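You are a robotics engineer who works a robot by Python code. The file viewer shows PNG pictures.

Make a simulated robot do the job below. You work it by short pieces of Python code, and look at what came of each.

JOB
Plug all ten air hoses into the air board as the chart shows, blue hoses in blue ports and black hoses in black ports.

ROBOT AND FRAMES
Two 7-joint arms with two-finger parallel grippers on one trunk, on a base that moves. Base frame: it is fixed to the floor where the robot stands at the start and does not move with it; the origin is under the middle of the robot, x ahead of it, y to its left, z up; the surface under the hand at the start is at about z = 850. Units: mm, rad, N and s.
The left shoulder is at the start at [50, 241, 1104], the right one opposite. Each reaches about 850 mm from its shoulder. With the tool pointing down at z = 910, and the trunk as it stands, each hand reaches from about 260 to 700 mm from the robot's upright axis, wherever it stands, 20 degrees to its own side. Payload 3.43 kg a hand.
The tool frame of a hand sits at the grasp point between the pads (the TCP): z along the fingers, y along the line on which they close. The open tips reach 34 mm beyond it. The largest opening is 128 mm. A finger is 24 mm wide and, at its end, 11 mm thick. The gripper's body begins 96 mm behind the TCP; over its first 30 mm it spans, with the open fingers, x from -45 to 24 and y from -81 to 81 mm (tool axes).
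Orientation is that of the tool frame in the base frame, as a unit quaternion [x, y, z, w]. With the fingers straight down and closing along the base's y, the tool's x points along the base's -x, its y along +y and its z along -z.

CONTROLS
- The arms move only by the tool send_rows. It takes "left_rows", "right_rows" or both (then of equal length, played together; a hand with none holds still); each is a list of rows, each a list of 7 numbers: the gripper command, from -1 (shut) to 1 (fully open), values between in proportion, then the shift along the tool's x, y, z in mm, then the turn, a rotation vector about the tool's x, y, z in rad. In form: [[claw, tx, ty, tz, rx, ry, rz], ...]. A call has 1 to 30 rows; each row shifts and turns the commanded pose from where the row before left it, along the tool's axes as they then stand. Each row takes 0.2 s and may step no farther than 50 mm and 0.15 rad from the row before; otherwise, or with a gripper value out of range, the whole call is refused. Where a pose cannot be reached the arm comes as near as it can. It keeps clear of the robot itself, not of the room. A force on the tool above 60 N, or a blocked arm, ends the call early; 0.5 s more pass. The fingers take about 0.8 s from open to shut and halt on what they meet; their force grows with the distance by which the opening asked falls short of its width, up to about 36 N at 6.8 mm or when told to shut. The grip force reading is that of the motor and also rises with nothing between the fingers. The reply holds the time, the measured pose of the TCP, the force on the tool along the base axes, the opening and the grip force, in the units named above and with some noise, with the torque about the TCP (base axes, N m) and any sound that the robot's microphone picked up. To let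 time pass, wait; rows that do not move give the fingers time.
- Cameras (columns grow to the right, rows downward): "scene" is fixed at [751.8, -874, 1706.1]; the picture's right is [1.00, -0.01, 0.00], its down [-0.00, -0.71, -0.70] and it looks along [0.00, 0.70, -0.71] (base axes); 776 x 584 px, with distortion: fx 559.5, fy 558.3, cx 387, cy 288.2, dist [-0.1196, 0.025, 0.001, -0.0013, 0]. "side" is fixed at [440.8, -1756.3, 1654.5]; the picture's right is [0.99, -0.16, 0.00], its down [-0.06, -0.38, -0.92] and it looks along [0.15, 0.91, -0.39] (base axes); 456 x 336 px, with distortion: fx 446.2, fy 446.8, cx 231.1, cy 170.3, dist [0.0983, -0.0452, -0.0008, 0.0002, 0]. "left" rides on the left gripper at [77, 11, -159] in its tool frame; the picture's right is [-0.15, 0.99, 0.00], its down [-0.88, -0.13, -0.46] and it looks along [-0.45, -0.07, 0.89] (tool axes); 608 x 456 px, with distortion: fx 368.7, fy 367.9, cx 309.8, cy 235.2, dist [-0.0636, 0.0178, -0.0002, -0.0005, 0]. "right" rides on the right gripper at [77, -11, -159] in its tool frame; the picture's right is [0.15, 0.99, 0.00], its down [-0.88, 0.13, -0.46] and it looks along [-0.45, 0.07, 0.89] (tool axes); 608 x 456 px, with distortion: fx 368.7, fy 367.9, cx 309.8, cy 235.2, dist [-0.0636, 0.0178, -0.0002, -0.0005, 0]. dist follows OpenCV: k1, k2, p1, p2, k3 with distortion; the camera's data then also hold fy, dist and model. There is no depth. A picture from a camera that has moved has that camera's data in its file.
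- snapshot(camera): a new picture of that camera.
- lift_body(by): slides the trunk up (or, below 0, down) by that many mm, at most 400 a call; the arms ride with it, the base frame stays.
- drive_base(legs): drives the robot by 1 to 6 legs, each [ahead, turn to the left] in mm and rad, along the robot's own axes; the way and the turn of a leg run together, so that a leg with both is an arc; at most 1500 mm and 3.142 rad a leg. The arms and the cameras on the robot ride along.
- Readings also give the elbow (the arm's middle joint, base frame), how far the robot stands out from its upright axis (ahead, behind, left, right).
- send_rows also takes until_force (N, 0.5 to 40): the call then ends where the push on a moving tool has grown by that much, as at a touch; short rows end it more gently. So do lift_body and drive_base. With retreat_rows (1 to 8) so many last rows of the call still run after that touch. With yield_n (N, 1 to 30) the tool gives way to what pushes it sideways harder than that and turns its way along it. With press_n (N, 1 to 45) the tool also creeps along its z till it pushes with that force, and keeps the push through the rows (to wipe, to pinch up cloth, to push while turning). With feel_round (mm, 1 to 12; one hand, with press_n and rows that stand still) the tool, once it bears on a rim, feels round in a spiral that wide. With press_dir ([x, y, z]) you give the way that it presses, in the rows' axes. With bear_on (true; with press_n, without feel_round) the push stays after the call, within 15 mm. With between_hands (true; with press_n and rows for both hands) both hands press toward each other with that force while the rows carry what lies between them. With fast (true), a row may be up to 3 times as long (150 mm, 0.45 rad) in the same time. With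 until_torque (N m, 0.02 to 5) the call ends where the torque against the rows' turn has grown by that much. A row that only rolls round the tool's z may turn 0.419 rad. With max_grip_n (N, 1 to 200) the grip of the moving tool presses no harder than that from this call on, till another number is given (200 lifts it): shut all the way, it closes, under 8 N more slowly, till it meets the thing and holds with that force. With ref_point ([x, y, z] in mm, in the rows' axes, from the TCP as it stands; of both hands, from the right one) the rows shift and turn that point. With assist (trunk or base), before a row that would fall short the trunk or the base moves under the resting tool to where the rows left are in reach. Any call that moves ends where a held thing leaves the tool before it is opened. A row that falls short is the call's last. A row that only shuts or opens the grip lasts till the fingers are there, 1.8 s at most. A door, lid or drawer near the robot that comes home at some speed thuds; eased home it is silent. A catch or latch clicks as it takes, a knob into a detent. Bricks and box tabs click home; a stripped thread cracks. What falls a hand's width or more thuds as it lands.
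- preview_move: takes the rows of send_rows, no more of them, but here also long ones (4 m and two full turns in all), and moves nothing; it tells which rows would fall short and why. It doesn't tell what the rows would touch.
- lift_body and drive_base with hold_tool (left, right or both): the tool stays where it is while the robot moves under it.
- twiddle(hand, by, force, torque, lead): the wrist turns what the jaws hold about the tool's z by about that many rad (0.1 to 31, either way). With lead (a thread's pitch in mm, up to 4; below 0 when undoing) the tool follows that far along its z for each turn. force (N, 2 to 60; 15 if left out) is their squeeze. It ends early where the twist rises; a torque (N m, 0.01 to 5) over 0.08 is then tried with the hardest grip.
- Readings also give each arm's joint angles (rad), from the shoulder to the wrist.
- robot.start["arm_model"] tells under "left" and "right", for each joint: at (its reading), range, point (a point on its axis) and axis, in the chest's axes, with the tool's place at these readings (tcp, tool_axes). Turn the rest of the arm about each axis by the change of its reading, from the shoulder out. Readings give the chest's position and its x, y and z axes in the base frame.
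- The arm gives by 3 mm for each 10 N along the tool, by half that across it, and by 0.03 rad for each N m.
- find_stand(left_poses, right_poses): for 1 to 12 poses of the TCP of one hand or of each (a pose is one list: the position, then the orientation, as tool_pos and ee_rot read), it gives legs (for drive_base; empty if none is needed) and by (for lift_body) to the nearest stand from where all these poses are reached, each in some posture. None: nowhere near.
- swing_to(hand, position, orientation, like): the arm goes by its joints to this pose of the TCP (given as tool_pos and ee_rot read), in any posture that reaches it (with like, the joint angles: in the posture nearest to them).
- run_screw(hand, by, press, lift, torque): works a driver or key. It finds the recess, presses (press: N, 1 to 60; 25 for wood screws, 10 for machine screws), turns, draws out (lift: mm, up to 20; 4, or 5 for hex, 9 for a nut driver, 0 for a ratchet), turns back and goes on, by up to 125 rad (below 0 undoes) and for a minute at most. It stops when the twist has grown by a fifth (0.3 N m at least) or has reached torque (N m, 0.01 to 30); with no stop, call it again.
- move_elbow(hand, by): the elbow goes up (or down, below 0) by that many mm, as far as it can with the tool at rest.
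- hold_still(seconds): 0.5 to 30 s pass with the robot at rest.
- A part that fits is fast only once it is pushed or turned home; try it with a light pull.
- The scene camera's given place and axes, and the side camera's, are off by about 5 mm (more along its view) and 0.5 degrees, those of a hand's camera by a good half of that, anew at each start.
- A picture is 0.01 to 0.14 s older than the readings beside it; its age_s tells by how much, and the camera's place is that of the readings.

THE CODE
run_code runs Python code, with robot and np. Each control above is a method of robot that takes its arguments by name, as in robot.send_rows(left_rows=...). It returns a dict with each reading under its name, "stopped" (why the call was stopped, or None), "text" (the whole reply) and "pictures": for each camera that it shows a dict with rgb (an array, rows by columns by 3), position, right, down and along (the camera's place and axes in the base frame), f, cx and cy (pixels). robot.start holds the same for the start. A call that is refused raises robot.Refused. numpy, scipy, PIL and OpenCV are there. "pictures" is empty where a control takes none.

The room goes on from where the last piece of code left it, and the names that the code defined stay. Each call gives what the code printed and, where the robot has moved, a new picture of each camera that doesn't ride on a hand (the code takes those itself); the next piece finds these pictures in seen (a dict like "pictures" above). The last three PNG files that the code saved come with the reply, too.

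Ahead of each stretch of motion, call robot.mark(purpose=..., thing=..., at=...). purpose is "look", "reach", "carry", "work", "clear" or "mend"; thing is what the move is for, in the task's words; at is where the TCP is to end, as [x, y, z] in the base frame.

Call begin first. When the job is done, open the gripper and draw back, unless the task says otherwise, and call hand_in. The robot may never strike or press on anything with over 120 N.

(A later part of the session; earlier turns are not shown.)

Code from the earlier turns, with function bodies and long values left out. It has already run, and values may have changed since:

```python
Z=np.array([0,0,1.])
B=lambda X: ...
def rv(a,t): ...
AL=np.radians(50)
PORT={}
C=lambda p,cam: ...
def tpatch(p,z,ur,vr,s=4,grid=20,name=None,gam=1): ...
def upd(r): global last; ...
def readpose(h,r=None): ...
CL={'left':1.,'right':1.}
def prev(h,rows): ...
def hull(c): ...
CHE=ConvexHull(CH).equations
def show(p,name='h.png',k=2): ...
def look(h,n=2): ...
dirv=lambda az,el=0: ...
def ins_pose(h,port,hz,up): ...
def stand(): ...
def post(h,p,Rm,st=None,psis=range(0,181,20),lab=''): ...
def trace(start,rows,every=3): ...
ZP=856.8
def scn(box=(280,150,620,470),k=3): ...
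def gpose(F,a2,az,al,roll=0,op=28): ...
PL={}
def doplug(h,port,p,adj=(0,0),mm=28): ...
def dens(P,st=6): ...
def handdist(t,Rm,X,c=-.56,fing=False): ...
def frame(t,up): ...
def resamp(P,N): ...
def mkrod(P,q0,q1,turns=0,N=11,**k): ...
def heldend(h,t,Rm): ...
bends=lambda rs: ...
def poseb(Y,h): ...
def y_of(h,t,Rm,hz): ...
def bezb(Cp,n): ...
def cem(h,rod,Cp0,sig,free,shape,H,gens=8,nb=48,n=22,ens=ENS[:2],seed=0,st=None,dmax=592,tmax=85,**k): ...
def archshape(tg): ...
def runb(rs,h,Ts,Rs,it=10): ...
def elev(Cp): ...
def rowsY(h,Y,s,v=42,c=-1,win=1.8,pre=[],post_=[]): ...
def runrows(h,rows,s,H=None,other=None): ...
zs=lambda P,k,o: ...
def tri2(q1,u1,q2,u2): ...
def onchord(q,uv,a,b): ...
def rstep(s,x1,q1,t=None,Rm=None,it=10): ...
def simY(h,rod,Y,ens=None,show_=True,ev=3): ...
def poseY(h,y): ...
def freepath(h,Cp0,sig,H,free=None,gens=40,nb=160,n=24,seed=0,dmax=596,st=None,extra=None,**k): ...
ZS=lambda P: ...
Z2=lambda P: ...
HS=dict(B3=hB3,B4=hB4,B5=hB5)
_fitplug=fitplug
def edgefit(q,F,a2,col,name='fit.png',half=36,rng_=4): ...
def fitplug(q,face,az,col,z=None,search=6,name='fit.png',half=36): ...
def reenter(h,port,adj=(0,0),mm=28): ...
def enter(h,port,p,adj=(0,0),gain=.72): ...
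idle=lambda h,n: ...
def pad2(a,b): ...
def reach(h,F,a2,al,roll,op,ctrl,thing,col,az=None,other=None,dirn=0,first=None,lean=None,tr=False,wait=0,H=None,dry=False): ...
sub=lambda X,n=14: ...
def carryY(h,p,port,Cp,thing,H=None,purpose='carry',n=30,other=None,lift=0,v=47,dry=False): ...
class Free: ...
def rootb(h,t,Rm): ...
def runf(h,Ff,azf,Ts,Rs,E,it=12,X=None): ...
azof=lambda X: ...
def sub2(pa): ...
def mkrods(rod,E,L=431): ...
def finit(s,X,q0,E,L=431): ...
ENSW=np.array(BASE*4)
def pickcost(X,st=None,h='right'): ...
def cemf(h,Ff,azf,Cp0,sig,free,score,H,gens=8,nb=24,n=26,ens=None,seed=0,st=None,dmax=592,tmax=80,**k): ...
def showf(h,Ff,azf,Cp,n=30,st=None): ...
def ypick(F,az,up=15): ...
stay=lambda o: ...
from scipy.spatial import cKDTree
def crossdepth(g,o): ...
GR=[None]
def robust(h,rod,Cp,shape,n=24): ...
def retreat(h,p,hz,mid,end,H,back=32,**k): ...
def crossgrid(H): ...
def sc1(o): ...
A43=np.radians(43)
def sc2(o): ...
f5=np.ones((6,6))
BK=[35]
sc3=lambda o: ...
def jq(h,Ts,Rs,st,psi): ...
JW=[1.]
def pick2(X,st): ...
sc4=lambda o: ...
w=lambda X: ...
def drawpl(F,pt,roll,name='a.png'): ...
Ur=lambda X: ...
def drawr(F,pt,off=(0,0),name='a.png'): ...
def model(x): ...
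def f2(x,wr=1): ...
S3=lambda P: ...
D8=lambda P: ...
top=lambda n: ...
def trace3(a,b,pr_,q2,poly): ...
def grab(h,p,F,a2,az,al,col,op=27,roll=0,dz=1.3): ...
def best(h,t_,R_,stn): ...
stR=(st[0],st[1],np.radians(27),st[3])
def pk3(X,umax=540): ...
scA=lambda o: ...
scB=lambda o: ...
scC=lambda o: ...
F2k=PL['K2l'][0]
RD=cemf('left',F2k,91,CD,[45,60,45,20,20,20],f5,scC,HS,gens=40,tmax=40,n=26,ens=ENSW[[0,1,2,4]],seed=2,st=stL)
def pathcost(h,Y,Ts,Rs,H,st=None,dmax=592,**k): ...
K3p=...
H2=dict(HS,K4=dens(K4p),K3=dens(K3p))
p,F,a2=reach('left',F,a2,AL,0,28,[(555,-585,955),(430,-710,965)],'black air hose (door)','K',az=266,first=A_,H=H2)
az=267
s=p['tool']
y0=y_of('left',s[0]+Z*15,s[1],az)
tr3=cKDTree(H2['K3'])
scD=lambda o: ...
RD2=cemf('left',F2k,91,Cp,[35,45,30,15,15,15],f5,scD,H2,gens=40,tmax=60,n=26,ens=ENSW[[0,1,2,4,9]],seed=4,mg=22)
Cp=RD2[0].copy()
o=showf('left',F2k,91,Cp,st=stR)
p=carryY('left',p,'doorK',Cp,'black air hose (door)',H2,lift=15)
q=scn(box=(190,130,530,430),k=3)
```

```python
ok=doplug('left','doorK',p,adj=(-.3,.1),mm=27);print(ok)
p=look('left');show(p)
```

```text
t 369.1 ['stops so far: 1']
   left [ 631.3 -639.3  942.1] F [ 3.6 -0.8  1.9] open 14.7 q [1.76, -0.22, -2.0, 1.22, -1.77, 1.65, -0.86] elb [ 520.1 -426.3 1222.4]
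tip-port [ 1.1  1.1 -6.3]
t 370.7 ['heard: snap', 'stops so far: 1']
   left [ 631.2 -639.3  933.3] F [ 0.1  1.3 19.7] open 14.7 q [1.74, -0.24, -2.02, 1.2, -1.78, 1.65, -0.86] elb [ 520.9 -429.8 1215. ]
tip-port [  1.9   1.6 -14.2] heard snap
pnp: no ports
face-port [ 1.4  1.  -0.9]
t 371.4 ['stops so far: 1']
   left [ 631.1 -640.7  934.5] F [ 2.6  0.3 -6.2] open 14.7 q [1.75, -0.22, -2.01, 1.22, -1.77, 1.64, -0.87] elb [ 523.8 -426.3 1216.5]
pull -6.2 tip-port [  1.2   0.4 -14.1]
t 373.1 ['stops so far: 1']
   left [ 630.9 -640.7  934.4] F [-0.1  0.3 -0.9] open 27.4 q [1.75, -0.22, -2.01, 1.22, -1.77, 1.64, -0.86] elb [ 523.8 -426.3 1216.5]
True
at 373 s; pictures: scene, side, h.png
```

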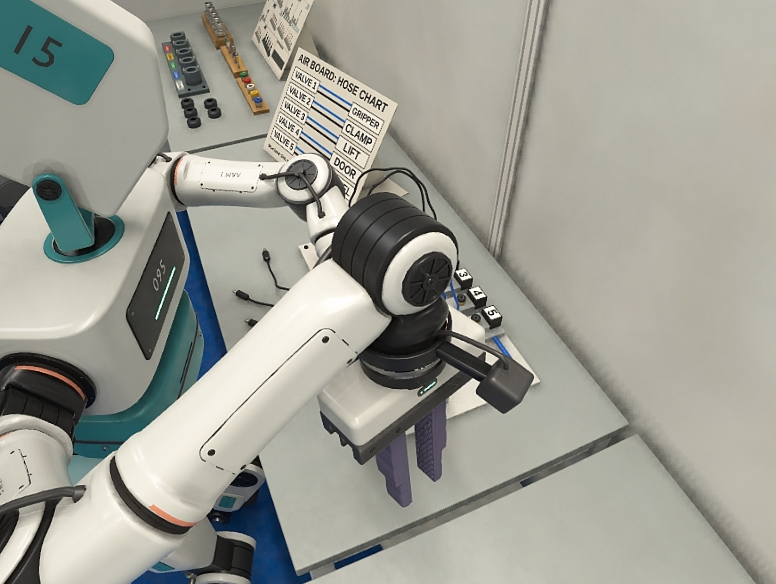

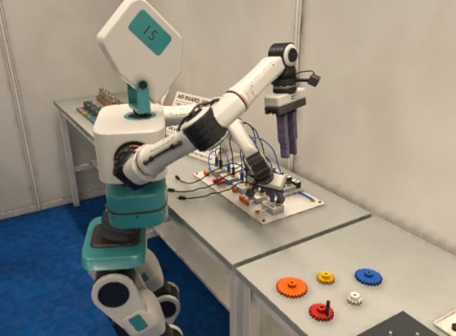

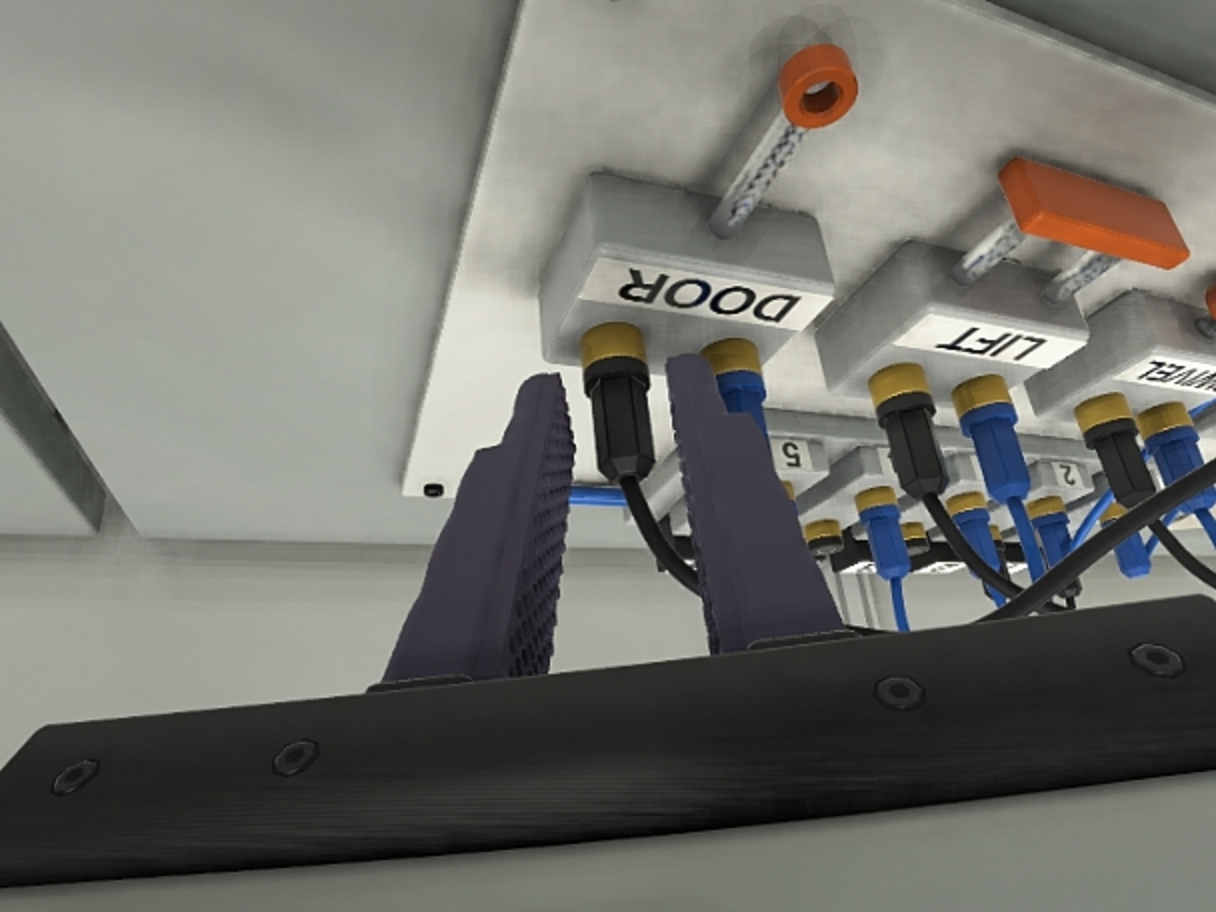

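```python
K2p=np.array([top('doorK'),[645,-612,965],[626,-578,974],[607,-547,962],[589,-520,941],[570,-494,917],[548,-468,895],[522,-440,875],[495,-410,861],[465,-380,853],[435,-357,852],[411,-336,856]]);print(resamp(K2p,11)[1])
H2['K2']=dens(K2p)
st=stand();c0=np.array([st[0],st[1],0]);dyaw=np.radians(31.5)-st[2];JW[0]=1
rowsL=retreat('left',p,206,[[560,-660,1010,208,80,0],[520,-450,1060,215,60,0]],[555,-250,1020,222,45,0],H2,back=44)
prev('left',rowsL);trace(p['tool'],rowsL,3)
tL,RL_=poseY('left',[555,-250,1020,222,45,0]);post('left',tL,RL_,psis=(60,90,120));tR,RR=readpose('right')
for h,(t_,R_) in (('left',(tL,RL_)),('right',(tR,RR))):
    o=[]
    for a in np.linspace(0,dyaw,10):
        Ra=rv(Z,a);t2=c0+Ra@(t_-c0);R2=Ra@R_;Hh=t2+hull(-.5)@R2.T;o.append((round(min(handdist(t2,R2,X,-.56,True)[0] for X in H2.values())),round(Hh[:,0].max()),round((Hh@CHE[:,:3].T+CHE[:,3]).max(1).min())))
    print(h,o,t2)
stn=(st[0],st[1],np.radians(32),st[3])
for F_,a_ in (((390,-226),122),((392,-316),128),((476,-125),87)):post('right',*gpose(np.r_[F_,ZP],a_,a_,A43),stn,psis=(50,80,110),lab=str(F_))
```

```text
439.4452988150255
cost 7 {'rows': 7.0, 'smooth': 0.3} [[627, -642, 928, 206, 90, 0], [554, -561, 974, 211, 73, 0], [550, -408, 1000, 216, 59, 0], [555, -250, 1020, 222, 45, 0]]
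max u 666 min z 905.9 chart 196
hose clearance {'B3': (81, 'f2', 15), 'B4': (14, 'f1', 1), 'B5': (50, 'f2', 8), 'K5': (63, 'f2', 13), 'B2': (63, 'f1', 15), 'B1': (44, 'f2', 10), 'K1': (81, 'f2', 15), 'K4': (51, 'f2', 11), 'K3': (32, 'f2', 8), 'K2': (10, 'f1', 1)}
15 rows: every row is in reach
   3 tip [ 624.5 -636.1  946. ] wrist [ 472.9 -711.8 1156.2]
   6 tip [ 580.8 -548.   984.6] wrist [ 482.6 -606.1 1229.3]
   9 tip [ 563.6 -434.4 1009.9] wrist [ 516.8 -467.8 1273.8]
   12 tip [ 561.7 -320.9 1026.8] wrist [ 555.4 -326.5 1296.7]
   15 tip [ 564.3 -241.8 1036. ] wrist [ 581.7 -226.1 1304.9]
 left d 327
   psi 90 m 0.12 [2.81, 1.36, -2.44, 2.14, -1.11, 1.73, -1.28] elb [ 436.2   29.6 1242.7]
   psi 90 m 0.28 [-0.33, 1.79, 0.7, 2.14, -1.11, 1.73, -1.28] elb [ 436.2   29.6 1242.7]
   psi 120 m 0.35 [0.07, 2.21, 0.06, 2.14, -0.86, 1.34, -1.53] elb [ 384.7   -5.9 1360.8]
left [(64, 638, 195), (61, 616, 203), (87, 589, 216), (125, 558, 234), (169, 522, 255), (198, 482, 281), (221, 438, 310), (251, 391, 343), (285, 341, 379), (321, 295, 418)] [ 231.5   23.4 1069.8]
right [(374, 527, 598), (327, 573, 573), (282, 618, 540), (240, 662, 504), (204, 700, 472), (176, 733, 436), (158, 758, 388), (126, 777, 336), (113, 788, 293), (108, 793, 262)] [ 706.1 -441.9 1243.2]
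(390, -226) right d 309
   psi 50 m 0.30 [0.55, 0.6, -0.91, 2.21, -2.0, 1.26, -0.37] elb [ 525.5 -669.9  953.8]
   psi 80 m 0.30 [1.11, 0.77, -1.52, 2.21, -1.87, 0.81, -0.18] elb [ 599.8 -669.2 1068.1]
   psi 110 m 0.30 [1.69, 0.64, -2.15, 2.21, -1.86, 0.36, 0.07] elb [ 622.9 -621.5 1193.8]
(392, -316) right d 271
   psi 50 m 0.16 [0.24, 0.76, -0.56, 2.35, -1.82, 1.38, -0.66] elb [ 482.5 -747.9  950.8]
   psi 80 m 0.16 [0.86, 1.06, -1.28, 2.35, -1.68, 0.9, -0.56] elb [ 562.7 -763.3 1066.5]
   psi 110 m 0.16 [1.74, 0.95, -2.27, 2.35, -1.5, 0.41, -0.55] elb [ 604.7 -717.1 1193.7]
(476, -125) right d 353
   psi 50 m 0.34 [0.73, 0.4, -1.09, 2.04, -2.52, 1.23, 0.36] elb [ 538.4 -592.6  960.1]
   psi 80 m 0.42 [1.2, 0.5, -1.59, 2.04, -2.44, 0.95, 0.76] elb [ 604.9 -583.1 1070.5]
   psi 110 m 0.34 [1.67, 0.38, -2.08, 2.04, -2.52, 0.66, 1.26] elb [ 614.6 -539.8 1191.8]
at 373 s; pictures: scene, side
```

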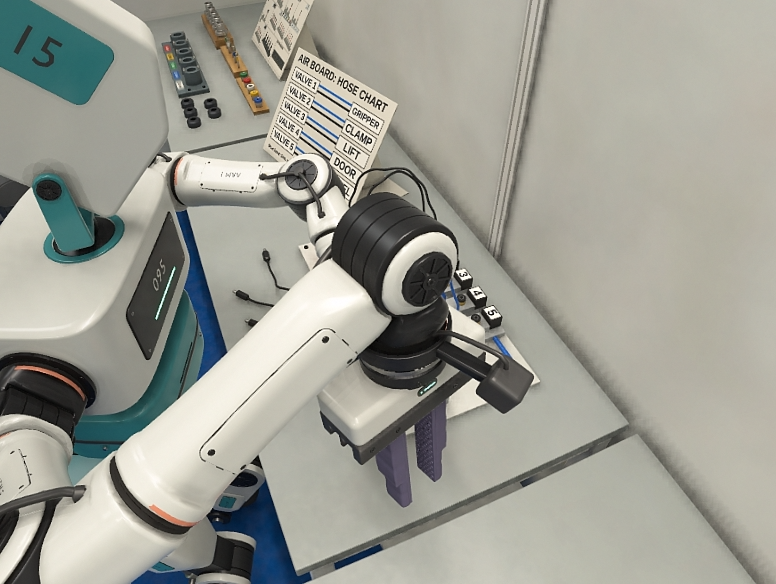

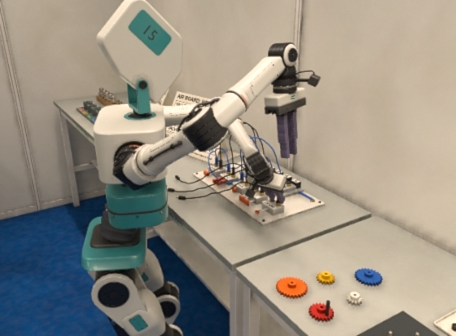

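```python
s=p['tool'];A_=(s[0]-s[1][:,2]*44+Z*6,s[1]);ya=y_of('left',*A_,206)
Cr=np.array([ya,[560,-630,1010,208,78,0],[535,-430,1030,216,59,0],[550,-250,1025,222,45,0]])
rowsL=rowsY('left',bezb(Cr[None],16)[0],s,c=CL['left'],pre=[(A_[0],A_[1],CL['left'],24)],v=44)
robot.mark(purpose='clear',thing='black air hose (door)',at=B(poseY('left',Cr[-1])[0]).tolist())
r=runrows('left',rowsL,s,H2)
if not r['stopped']:
    robot.mark(purpose='reach',thing='loose plug of the black air hose (lift)',at=B(gpose(np.r_[390,-226,ZP],122,122,A43)[0]).tolist())
    r=upd(robot.drive_base(legs=[[0,float(np.radians(50.5))]]));print(r['stopped'],stand(),np.degrees(stand()[2]))
    q=scn(box=(190,130,530,430),k=3);pr=look('right',8);show(pr,'h.png');pl=look('left',6);show(pl,'a.png')
```

```text
max u 666 min z 906.5 chart 203
hose clearance {'B3': (88, 'f2', 15), 'B4': (14, 'f1', 1), 'B5': (55, 'f2', 8), 'K5': (71, 'f2', 13), 'B2': (69, 'f2', 15), 'B1': (49, 'f2', 10), 'K1': (86, 'f2', 15), 'K4': (68, 'f2', 12), 'K3': (61, 'f2', 9), 'K2': (10, 'f1', 1)}
15 rows: every row is in reach
t 376.5 ['stops so far: 1']
   left [ 560.  -241.5 1078.6] F [-0.3 -0.4 -0.3] open 27.4 q [2.04, 1.42, -1.56, 2.15, -1.14, 1.9, -1.18] elb [ 454.7   24.4 1201.4]
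None (np.float64(142.8110004944195), np.float64(-435.16688538741425), np.float64(0.49534555628488697), np.float64(1171.7)) 28.381209775683992
at 379 s; pictures: scene, side, s.png, h.png, a.png
```

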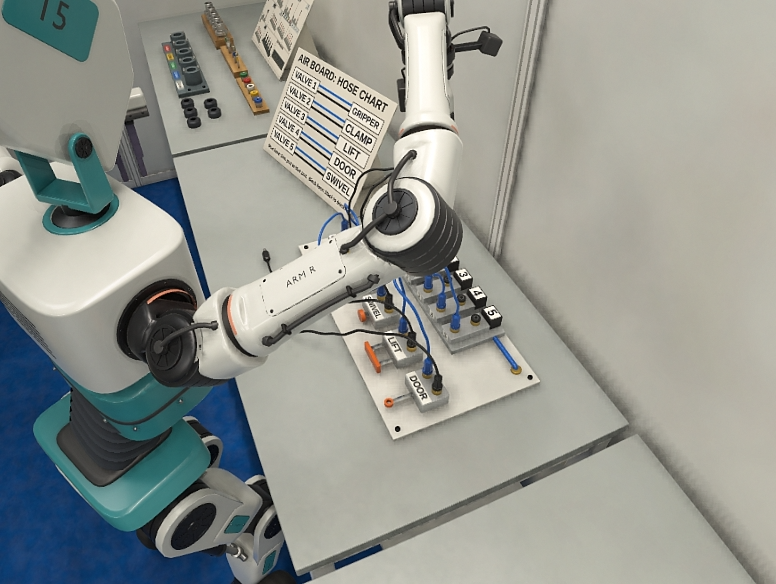

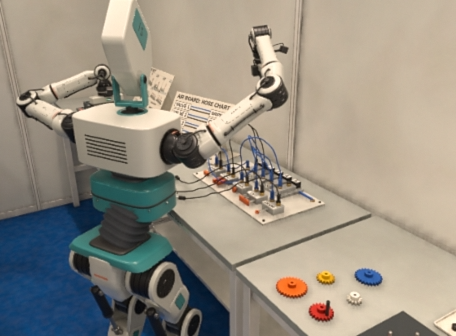

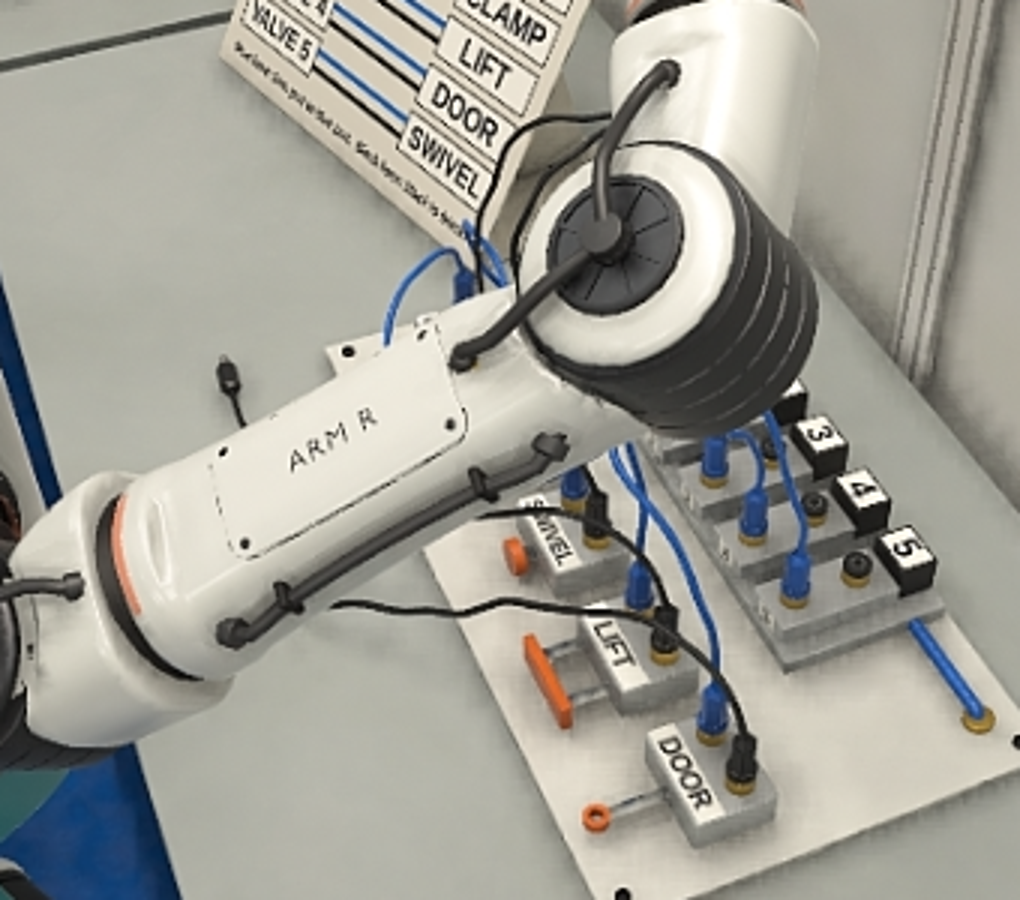

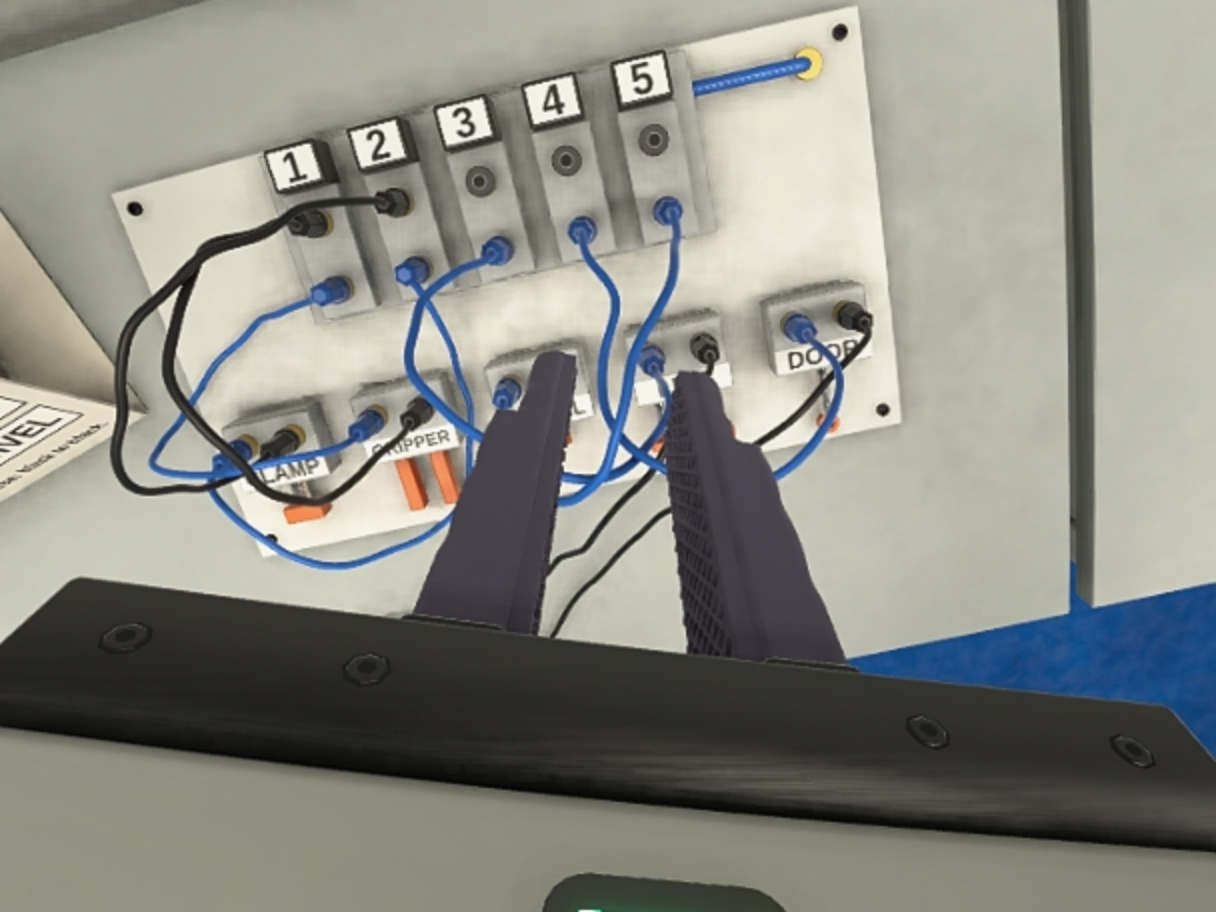

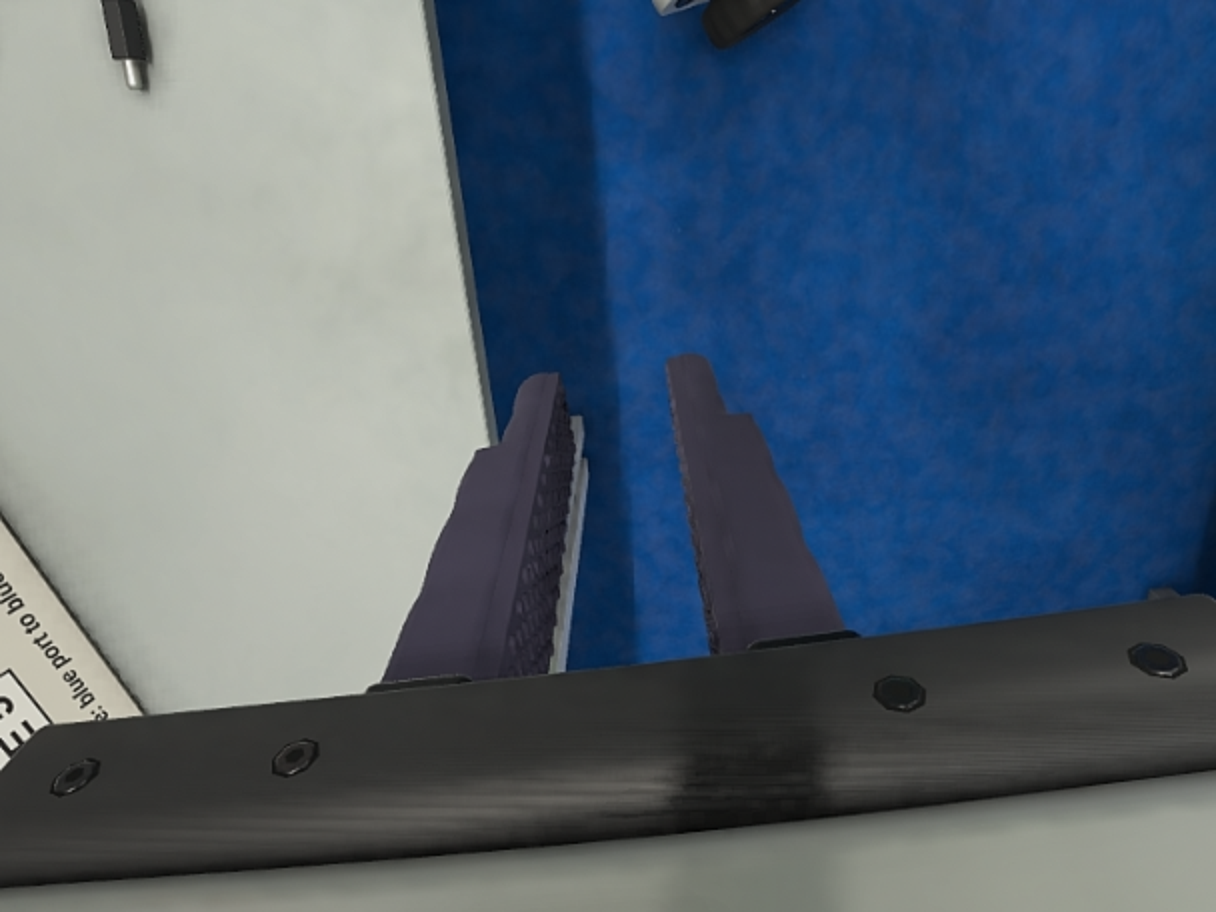

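```python
pl=look('left',6);ql=C(pl,'left')
FK3=np.array([390,-226,ZP])
reach('right',FK3,122,A43,0,28,[(600,-400,1190),(420,-270,1070)],'x','K',dirn=-1,H=H2,tr=True,dry=True)
for hz in (-58,-64,-70):
    t_,R_=ins_pose('right','v3K',hz,-13);print(hz,{k:(round(handdist(t_,R_,X,-.6,True)[0]),handdist(t_,R_,X,-.6,True)[1]) for k,X in HS.items()},'wall',(t_+hull(-.5)@R_.T)[:,0].max().round());post('right',t_,R_,psis=(80,110))
```

```text
max u 787 min z 877.1 chart 243
d 324
   2 tip [ 686.8 -459.9 1203.6] wrist [ 662.4 -461.  1472.5]
   4 tip [ 648.  -432.6 1190.4] wrist [ 638.3 -453.5 1459.4]
   6 tip [ 605.8 -402.5 1170.2] wrist [ 611.1 -443.5 1437. ]
   8 tip [ 563.  -371.5 1143.8] wrist [ 583.4 -432.2 1406.1]
   10 tip [ 521.5 -340.8 1111.5] wrist [ 556.7 -420.8 1367. ]
   12 tip [ 483.9 -312.4 1075. ] wrist [ 533.4 -410.4 1321.7]
   14 tip [ 450.3 -286.  1032.6] wrist [ 513.8 -401.7 1268.1]
   16 tip [ 423.2 -263.5  985.7] wrist [ 500.4 -395.9 1208. ]
   18 tip [ 405.2 -246.6  936. ] wrist [ 494.9 -394.2 1143.6]
   20 tip [ 397.9 -238.6  891.2] wrist [ 495.4 -394.7 1088.7]
hose clearance {'B3': (139, 'body', 21), 'B4': (103, 'wrist', 21), 'B5': (70, 'f1', 6), 'K5': (124, 'body', 21), 'B2': (56, 'body', 21), 'B1': (73, 'f1', 6), 'K1': (165, 'body', 21), 'K4': (48, 'f1', 21), 'K3': (23, 'f1', 21), 'K2': (72, 'f2', 21)}
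22 rows: every row is in reach
-58 {'B3': (113, 'f2'), 'B4': (38, 'f1'), 'B5': (22, 'f1'), 'K5': (96, 'f2'), 'B2': (64, 'f1'), 'B1': (46, 'body'), 'K1': (42, 'f2')} wall 949.0
 right d 604
   psi 80 m 0.32 [1.36, 0.62, -1.31, 0.45, -0.98, 1.69, 1.33] elb [ 607.5 -644.8 1122.8]
   psi 110 m 0.40 [1.5, 0.62, -1.9, 0.45, -0.47, 1.61, 1.25] elb [ 610.6 -642.4 1147.3]
-64 {'B3': (115, 'f2'), 'B4': (35, 'f1'), 'B5': (20, 'f1'), 'K5': (98, 'f2'), 'B2': (63, 'f1'), 'B1': (36, 'body'), 'K1': (44, 'f2')} wall 930.0
 right d 585
   psi 80 m 0.47 [1.31, 0.76, -1.27, 0.72, -0.96, 1.54, 1.51] elb [ 599.7 -690.1 1115.8]
   psi 110 m 0.59 [1.56, 0.76, -1.93, 0.72, -0.46, 1.42, 1.37] elb [ 605.6 -685.7 1161.1]
-70 {'B3': (116, 'f1'), 'B4': (32, 'f1'), 'B5': (19, 'f1'), 'K5': (101, 'f2'), 'B2': (61, 'f1'), 'B1': (26, 'body'), 'K1': (47, 'f2')} wall 913.0
 right d 565
   psi 80 m 0.59 [1.26, 0.86, -1.23, 0.91, -0.97, 1.42, 1.65] elb [ 590.1 -721.2 1111. ]
   psi 110 m 0.60 [1.6, 0.86, -1.97, 0.91, -0.46, 1.26, 1.47] elb [ 598.2 -715.5 1170.3]
at 379 s; pictures: scene, side
```

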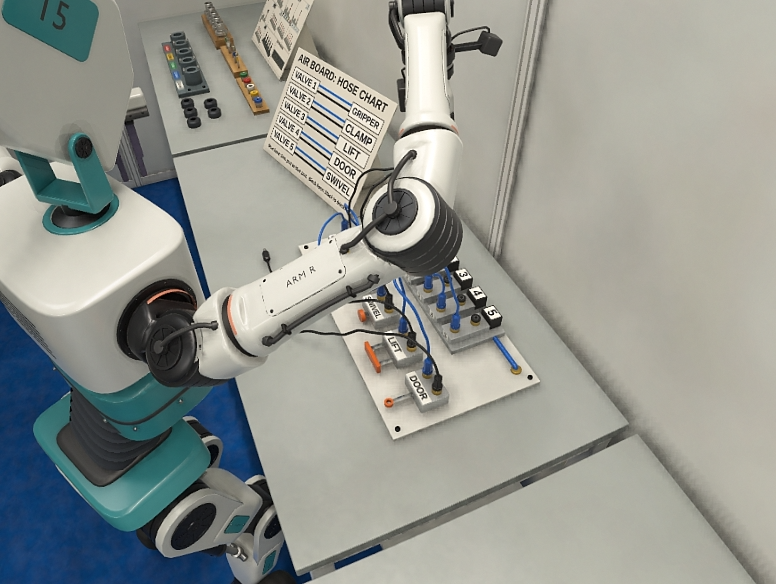

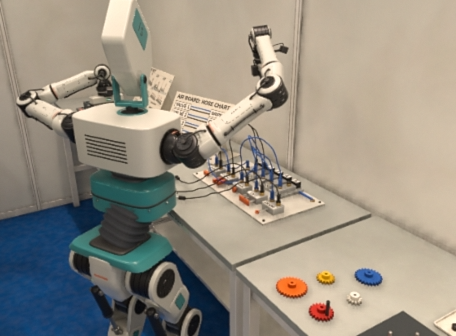

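```python
p,F,a2=reach('right',FK3,122,A43,0,28,[(600,-400,1190),(420,-270,1070)],'loose plug of the black air hose (lift)','K',dirn=-1,H=H2)
show(p);q=scn(box=(190,130,530,430),k=3)
```

```text
max u 787 min z 877.1 chart 243
d 324
hose clearance {'B3': (139, 'body', 21), 'B4': (103, 'wrist', 21), 'B5': (70, 'f1', 6), 'K5': (124, 'body', 21), 'B2': (56, 'body', 21), 'B1': (73, 'f1', 6), 'K1': (165, 'body', 21), 'K4': (48, 'f1', 21), 'K3': (23, 'f1', 21), 'K2': (72, 'f2', 21)}
22 rows: every row is in reach
t 384.0 ['stops so far: 1']
   right [ 410.1 -258.9  910.8] F [ 0.4 -0.6  0.4] open 26.9 q [1.54, 0.69, -1.86, 2.21, -1.66, 0.59, -0.16] elb [ 610.  -665.7 1155. ]
plug face [ 389.7 -228.4  856.8] az 125.2 score 893
edge fit [ 388.7 -227.2  856.8] az 126.0 score 0.71
at 384 s; pictures: scene, side, fit.png, h.png, s.png
```

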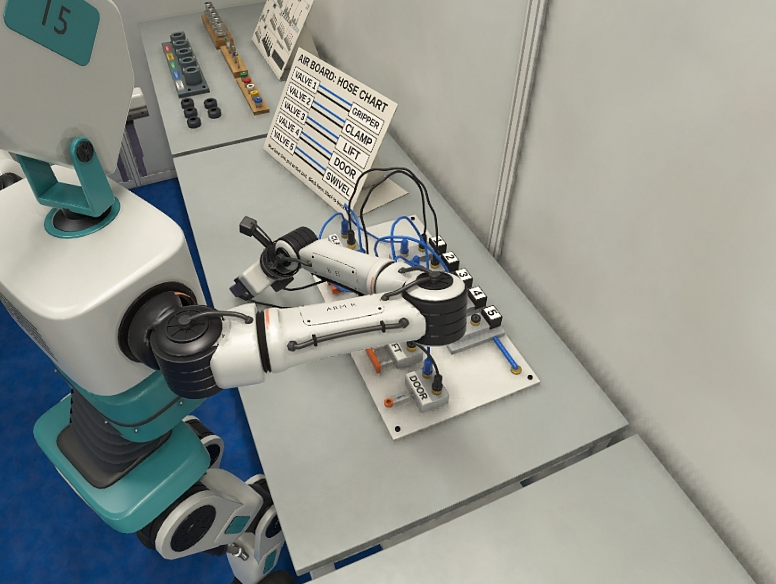

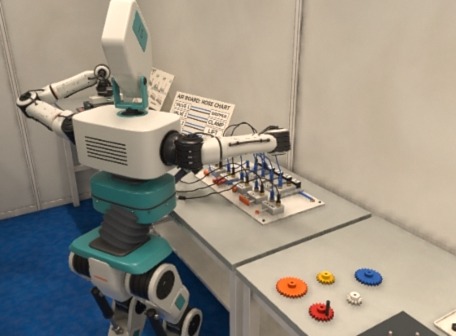

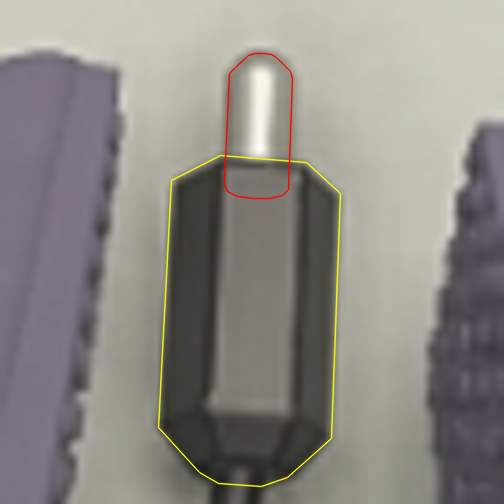

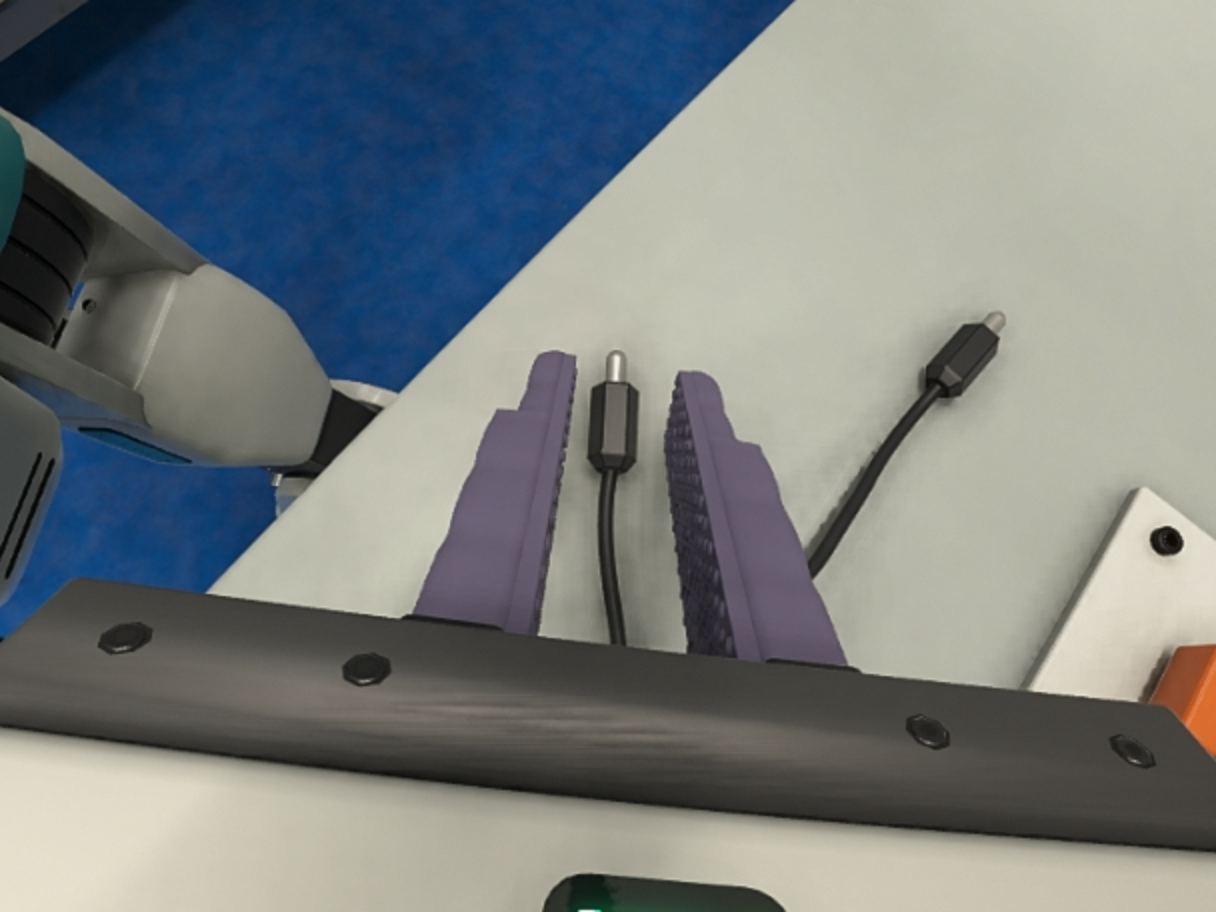

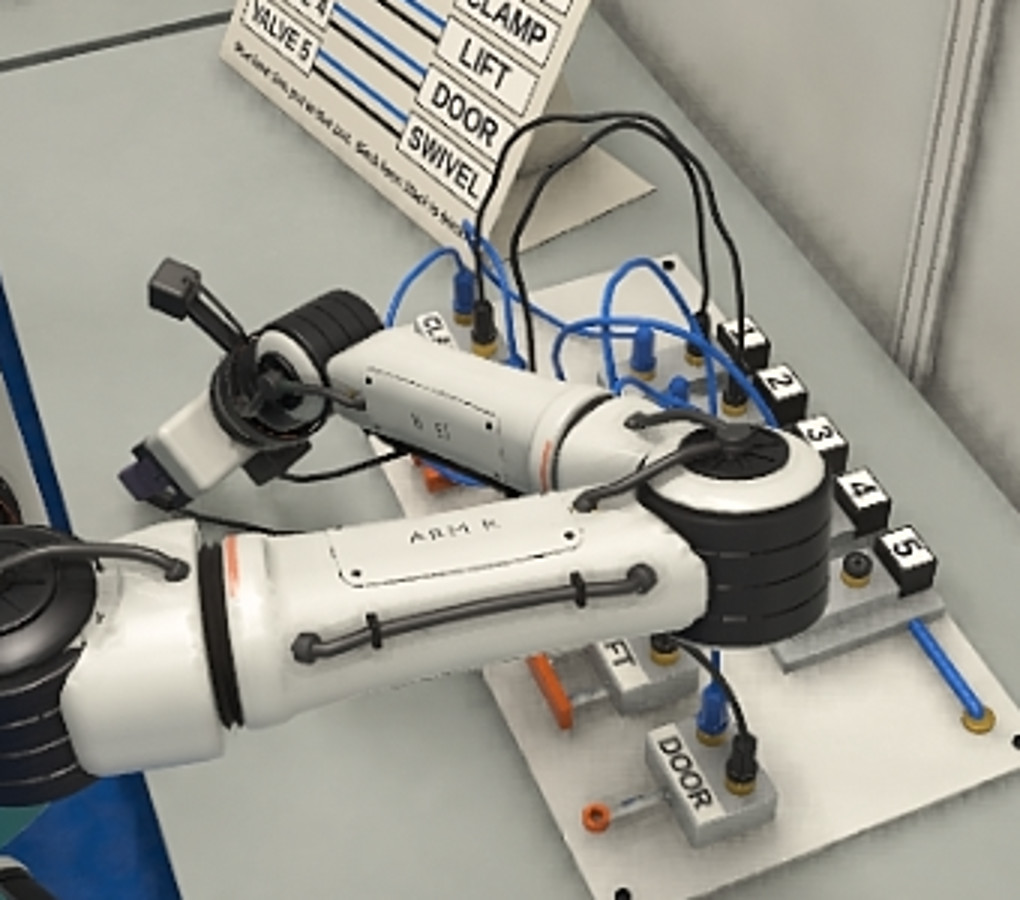

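```python
qq=C(p,'right');PL['K4x']=edgefit(qq,*_fitplug(qq,np.array([476,-125,ZP]),87,'K',half=26,name=None),'K',None,26)
az=124.5
p=grab('right',p,F,a2,az,A43,'K',28,dz=1.0)
s=p['tool'];x1,q1=heldend('right',*s);y0=y_of('right',s[0]+Z*15,s[1],az);print(x1,y0)
for hh in (208,238,268):rod_=mkrod(np.r_[K3p[:-1],[x1]],frame(Z,dirv(hh)),q1)
```

```text
plug face [ 476.1 -128.1  856.8] az 83.8 score 860
edge fit [ 476.3 -126.   856.8] az 84.4 score 0.77
max u 550 min z 848.8 chart 229
5 rows: every row is in reach
t 386.0 ['stops so far: 1']
   right [ 408.5 -251.   883.1] F [ 0.5 -1.3  2.7] open 14.5 q [1.48, 0.65, -1.88, 2.14, -1.66, 0.57, -0.25] elb [ 607.1 -653.3 1138. ]
corner [ 399.6 -239.   849.7] flat False hgt seen 7.1
held: hgt 7.1 slide -0.6 edge 6.4
[ 406.2 -248.8  856.8] [ 383.1 -214.9  871.9  124.3   -0.2   -0.1]
len 436 twist 103
len 436 twist 73
len 436 twist 43
at 386 s; pictures: scene, side, fit.png
```

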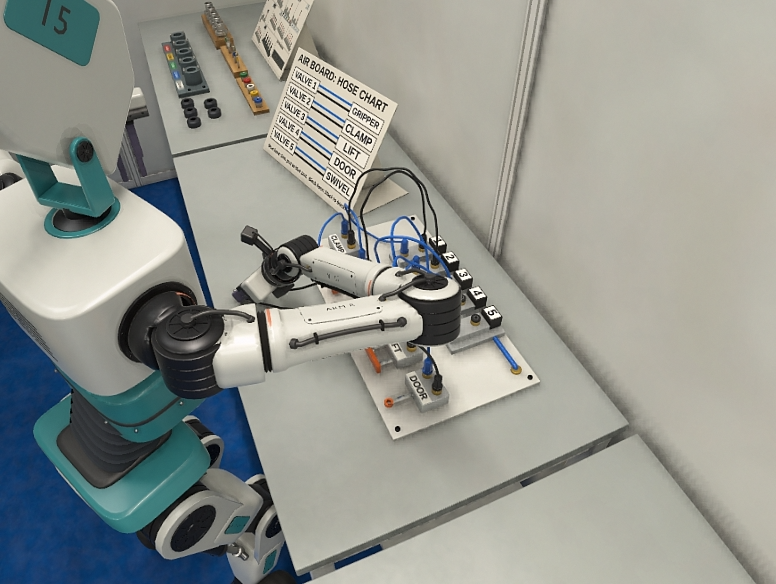

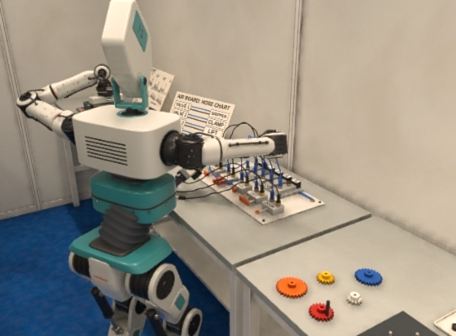

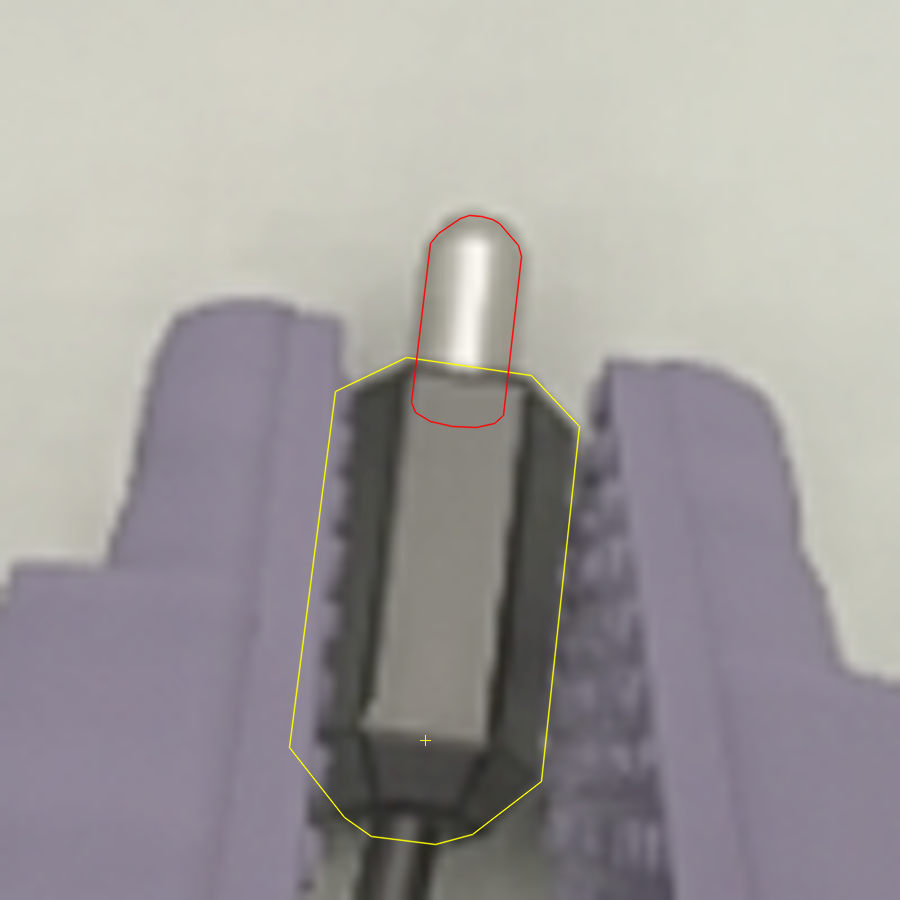

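```python
mk=lambda hh:mkrod(np.r_[K3p[:-1],[x1]],frame(Z,dirv(hh)),q1)
rod=mk(288)
GR[0]=crossgrid({k:HS[k] for k in ('K5','K1')})
shp=archshape([top('liftK'),(652,-526,1000),(672,-510,1075),(722,-466,1112),(772,-422,1068),(790,-405,1000),top('v3K')])
y1=np.r_[PORT['v3K']+Z*12,-65,90,0];BK[0]=60;JW[0]=0
H3={k:v for k,v in H2.items() if k!='K3'}
Cp0=np.array([y0,[350,-80,1080,70,-35,25],[620,-330,1460,-5,-5,70],[790,-480,1200,-70,120,30],[880,-480,1112,-100,105,-10],y1])
RH_=cem('right',rod,Cp0,[45,50,50,22,22,22],f5,shp,H3,gens=60,tmax=82,dmax=597,ens=ENSW[[0,2,17,4]],n=22,seed=1)
```

```text
len 436 twist 23
gens 39 cost 35 {'rows': 19.4, 'shape': 16.1} [8, 7, 8, 17, 27, 30, 28, 25, 18, 10, 4, 11] 82s
[[383, -215, 872, 124, 0, 0], [394, -64, 1124, 81, 28, 24], [524, -384, 1303, 9, -6, 78], [592, -588, 1168, -73, 141, 55], [832, -661, 1068, -87, 114, 77], [792, -404, 914, -65, 90, 0]]
end [[652, -526, 930], [647, -525, 969], [643, -518, 1007], [644, -510, 1046], [656, -499, 1081], [683, -483, 1105], [717, -464, 1110], [748, -444, 1095], [769, -429, 1067], [782, -418, 1031], [789, -411, 993], [792, -404, 955]]
at 386 s; pictures: none, as the robot has not moved
```

```python
for hh in (288,258,328):o=robust('right',mk(hh),RH_[0],shp)
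carryY('right',p,'v3K',RH_[0],'x',H3,lift=15,dry=True)
oo,rs=simY('right',rod,bezb(np.array(RH_[0])[None],24)[0],ENSW[:1],ev=2)
Y=bezb(np.array(RH_[0])[None],24)[0];Ts,Rs=poseb(Y,'right');x_=np.array([heldend('right',a,b)[0] for a,b in zip(Ts,Rs)]);print(np.round(np.linalg.norm(x_-top('liftK'),axis=1)))
```

```text
len 436 twist 23
shape [17, 18, 13, 19, 16, 16, 16, 15, 20, 16, 18, 16, 16, 18, 16, 16, 19, 13, 18, 16] cross [0, 0, 0, 0, 0, 0, 0, 0, 0, 0, 0, 0, 0, 0, 0, 0, 0, 0, 0, 0] bmax 56 mid [[648, -526, 969], [646, -522, 1008], [649, -514, 1046], [664, -503, 1081], [689, -485, 1105], [722, -464, 1110], [752, -443, 1096], [773, -427, 1067], [784, -416, 1032], [789, -408, 994]]
[[383, -215, 872, 124, 0, 0], [405, -183, 1014, 93, 12, 18], [450, -239, 1114, 56, 23, 36], [509, -335, 1166, 17, 43, 50], [577, -436, 1171, -19, 67, 57], [652, -514, 1138, -48, 90, 58], [725, -547, 1079, -67, 104, 52], [781, -517, 1003, -73, 103, 35], [792, -404, 914, -65, 90, 0]]
len 436 twist 53
shape [22, 22, 14, 21, 21, 18, 17, 15, 22, 18, 20, 17, 17, 21, 18, 17, 22, 13, 19, 17] cross [0, 0, 0, 0, 0, 0, 0, 0, 0, 0, 0, 0, 0, 0, 0, 0, 0, 0, 0, 0] bmax 57 mid [[647, -524, 969], [643, -518, 1007], [645, -509, 1045], [658, -496, 1080], [685, -479, 1104], [718, -461, 1109], [749, -442, 1096], [772, -426, 1067], [784, -415, 1032], [789, -408, 994]]
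[[383, -215, 872, 124, 0, 0], [405, -183, 1014, 93, 12, 18], [450, -239, 1114, 56, 23, 36], [509, -335, 1166, 17, 43, 50], [577, -436, 1171, -19, 67, 57], [652, -514, 1138, -48, 90, 58], [725, -547, 1079, -67, 104, 52], [781, -517, 1003, -73, 103, 35], [792, -404, 914, -65, 90, 0]]
len 436 twist -17
shape [15, 17, 13, 17, 15, 15, 15, 15, 17, 15, 16, 16, 15, 17, 15, 15, 18, 14, 19, 15] cross [0, 0, 0, 0, 0, 0, 0, 0, 0, 0, 0, 0, 0, 0, 0, 0, 0, 0, 0, 0] bmax 53 mid [[649, -528, 969], [649, -526, 1008], [656, -522, 1047], [670, -510, 1082], [694, -491, 1105], [724, -467, 1110], [751, -443, 1096], [772, -425, 1068], [782, -413, 1032], [788, -406, 994]]
[[383, -215, 872, 124, 0, 0], [405, -183, 1014, 93, 12, 18], [450, -239, 1114, 56, 23, 36], [509, -335, 1166, 17, 43, 50], [577, -436, 1171, -19, 67, 57], [652, -514, 1138, -48, 90, 58], [725, -547, 1079, -67, 104, 52], [781, -517, 1003, -73, 103, 35], [792, -404, 914, -65, 90, 0]]
rows 31
max u 927 min z 857.6 chart 232
hose clearance {'B3': (114, 'f2', 31), 'B4': (30, 'f1', 27), 'B5': (27, 'f1', 31), 'K5': (100, 'f2', 31), 'B2': (48, 'body', 1), 'B1': (20, 'f1', 25), 'K1': (43, 'f2', 31), 'K4': (37, 'body', 1), 'K2': (69, 'f2', 1)}
30 rows: every row is in reach
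[383, -215, 872, 124, 0, 0] [21, 52, 31, 13, 12, 19, 10, 20, 6, 7, 22, 16] [[596, -457, 970], [521, -392, 910], [457, -307, 867]]
[395, -181, 971, 104, 8, 12] [21, 42, 24, 12, 9, 15, 10, 19, 6, 6, 7, 27] [[600, -456, 987], [518, -376, 963], [448, -285, 959]]
[418, -195, 1053, 81, 15, 24] [20, 34, 23, 12, 8, 15, 5, 19, 7, 4, 8, 45] [[599, -464, 1000], [510, -389, 999], [443, -299, 1027]]
[450, -239, 1114, 56, 23, 36] [16, 30, 23, 11, 8, 15, 7, 19, 12, 10, 11, 54] [[595, -480, 1010], [496, -420, 1025], [438, -338, 1081]]
[488, -301, 1154, 30, 35, 46] [13, 28, 23, 11, 7, 15, 15, 21, 19, 15, 14, 58] [[590, -498, 1016], [485, -455, 1043], [442, -386, 1120]]
[530, -370, 1172, 5, 50, 53] [11, 28, 22, 11, 6, 15, 24, 28, 23, 16, 15, 59] [[587, -515, 1018], [478, -492, 1051], [459, -435, 1143]]
[577, -436, 1171, -19, 67, 57] [10, 31, 22, 11, 4, 20, 33, 33, 24, 17, 15, 57] [[584, -529, 1015], [475, -518, 1053], [487, -481, 1154]]
[627, -492, 1153, -40, 83, 59] [11, 34, 22, 11, 7, 27, 38, 34, 24, 17, 14, 50] [[582, -538, 1012], [480, -537, 1060], [525, -522, 1157]]
[677, -531, 1121, -56, 96, 57] [11, 34, 21, 7, 15, 33, 39, 34, 24, 16, 11, 39] [[582, -543, 1011], [496, -554, 1078], [574, -557, 1152]]
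[725, -547, 1079, -67, 104, 52] [11, 34, 17, 2, 22, 35, 40, 34, 24, 14, 7, 27] [[585, -546, 1014], [529, -573, 1102], [630, -576, 1138]]
[766, -535, 1030, -72, 105, 42] [11, 28, 10, 10, 25, 35, 39, 34, 22, 12, 5, 13] [[594, -548, 1024], [584, -579, 1126], [691, -569, 1115]]
[792, -489, 975, -72, 99, 26] [11, 12, 4, 15, 27, 35, 38, 29, 20, 11, 4, 5] [[615, -538, 1040], [657, -543, 1138], [749, -517, 1083]]
[792, -404, 914, -65, 90, 0] [8, 8, 9, 16, 26, 29, 28, 25, 19, 11, 4, 9] [[646, -510, 1046], [719, -463, 1110], [785, -417, 1032]]
end [[643, -518, 1007], [646, -510, 1046], [660, -499, 1081], [686, -483, 1105], [719, -463, 1110], [750, -443, 1096], [772, -427, 1068], [785, -417, 1032], [790, -410, 994]] bend 29 bmax 59
[375. 387. 395. 398. 397. 393. 385. 373. 359. 343. 325. 306. 287. 268. 249. 231. 215. 199. 185. 172. 161. 153. 151. 161. 188.]
at 386 s; pictures: scene, side
```

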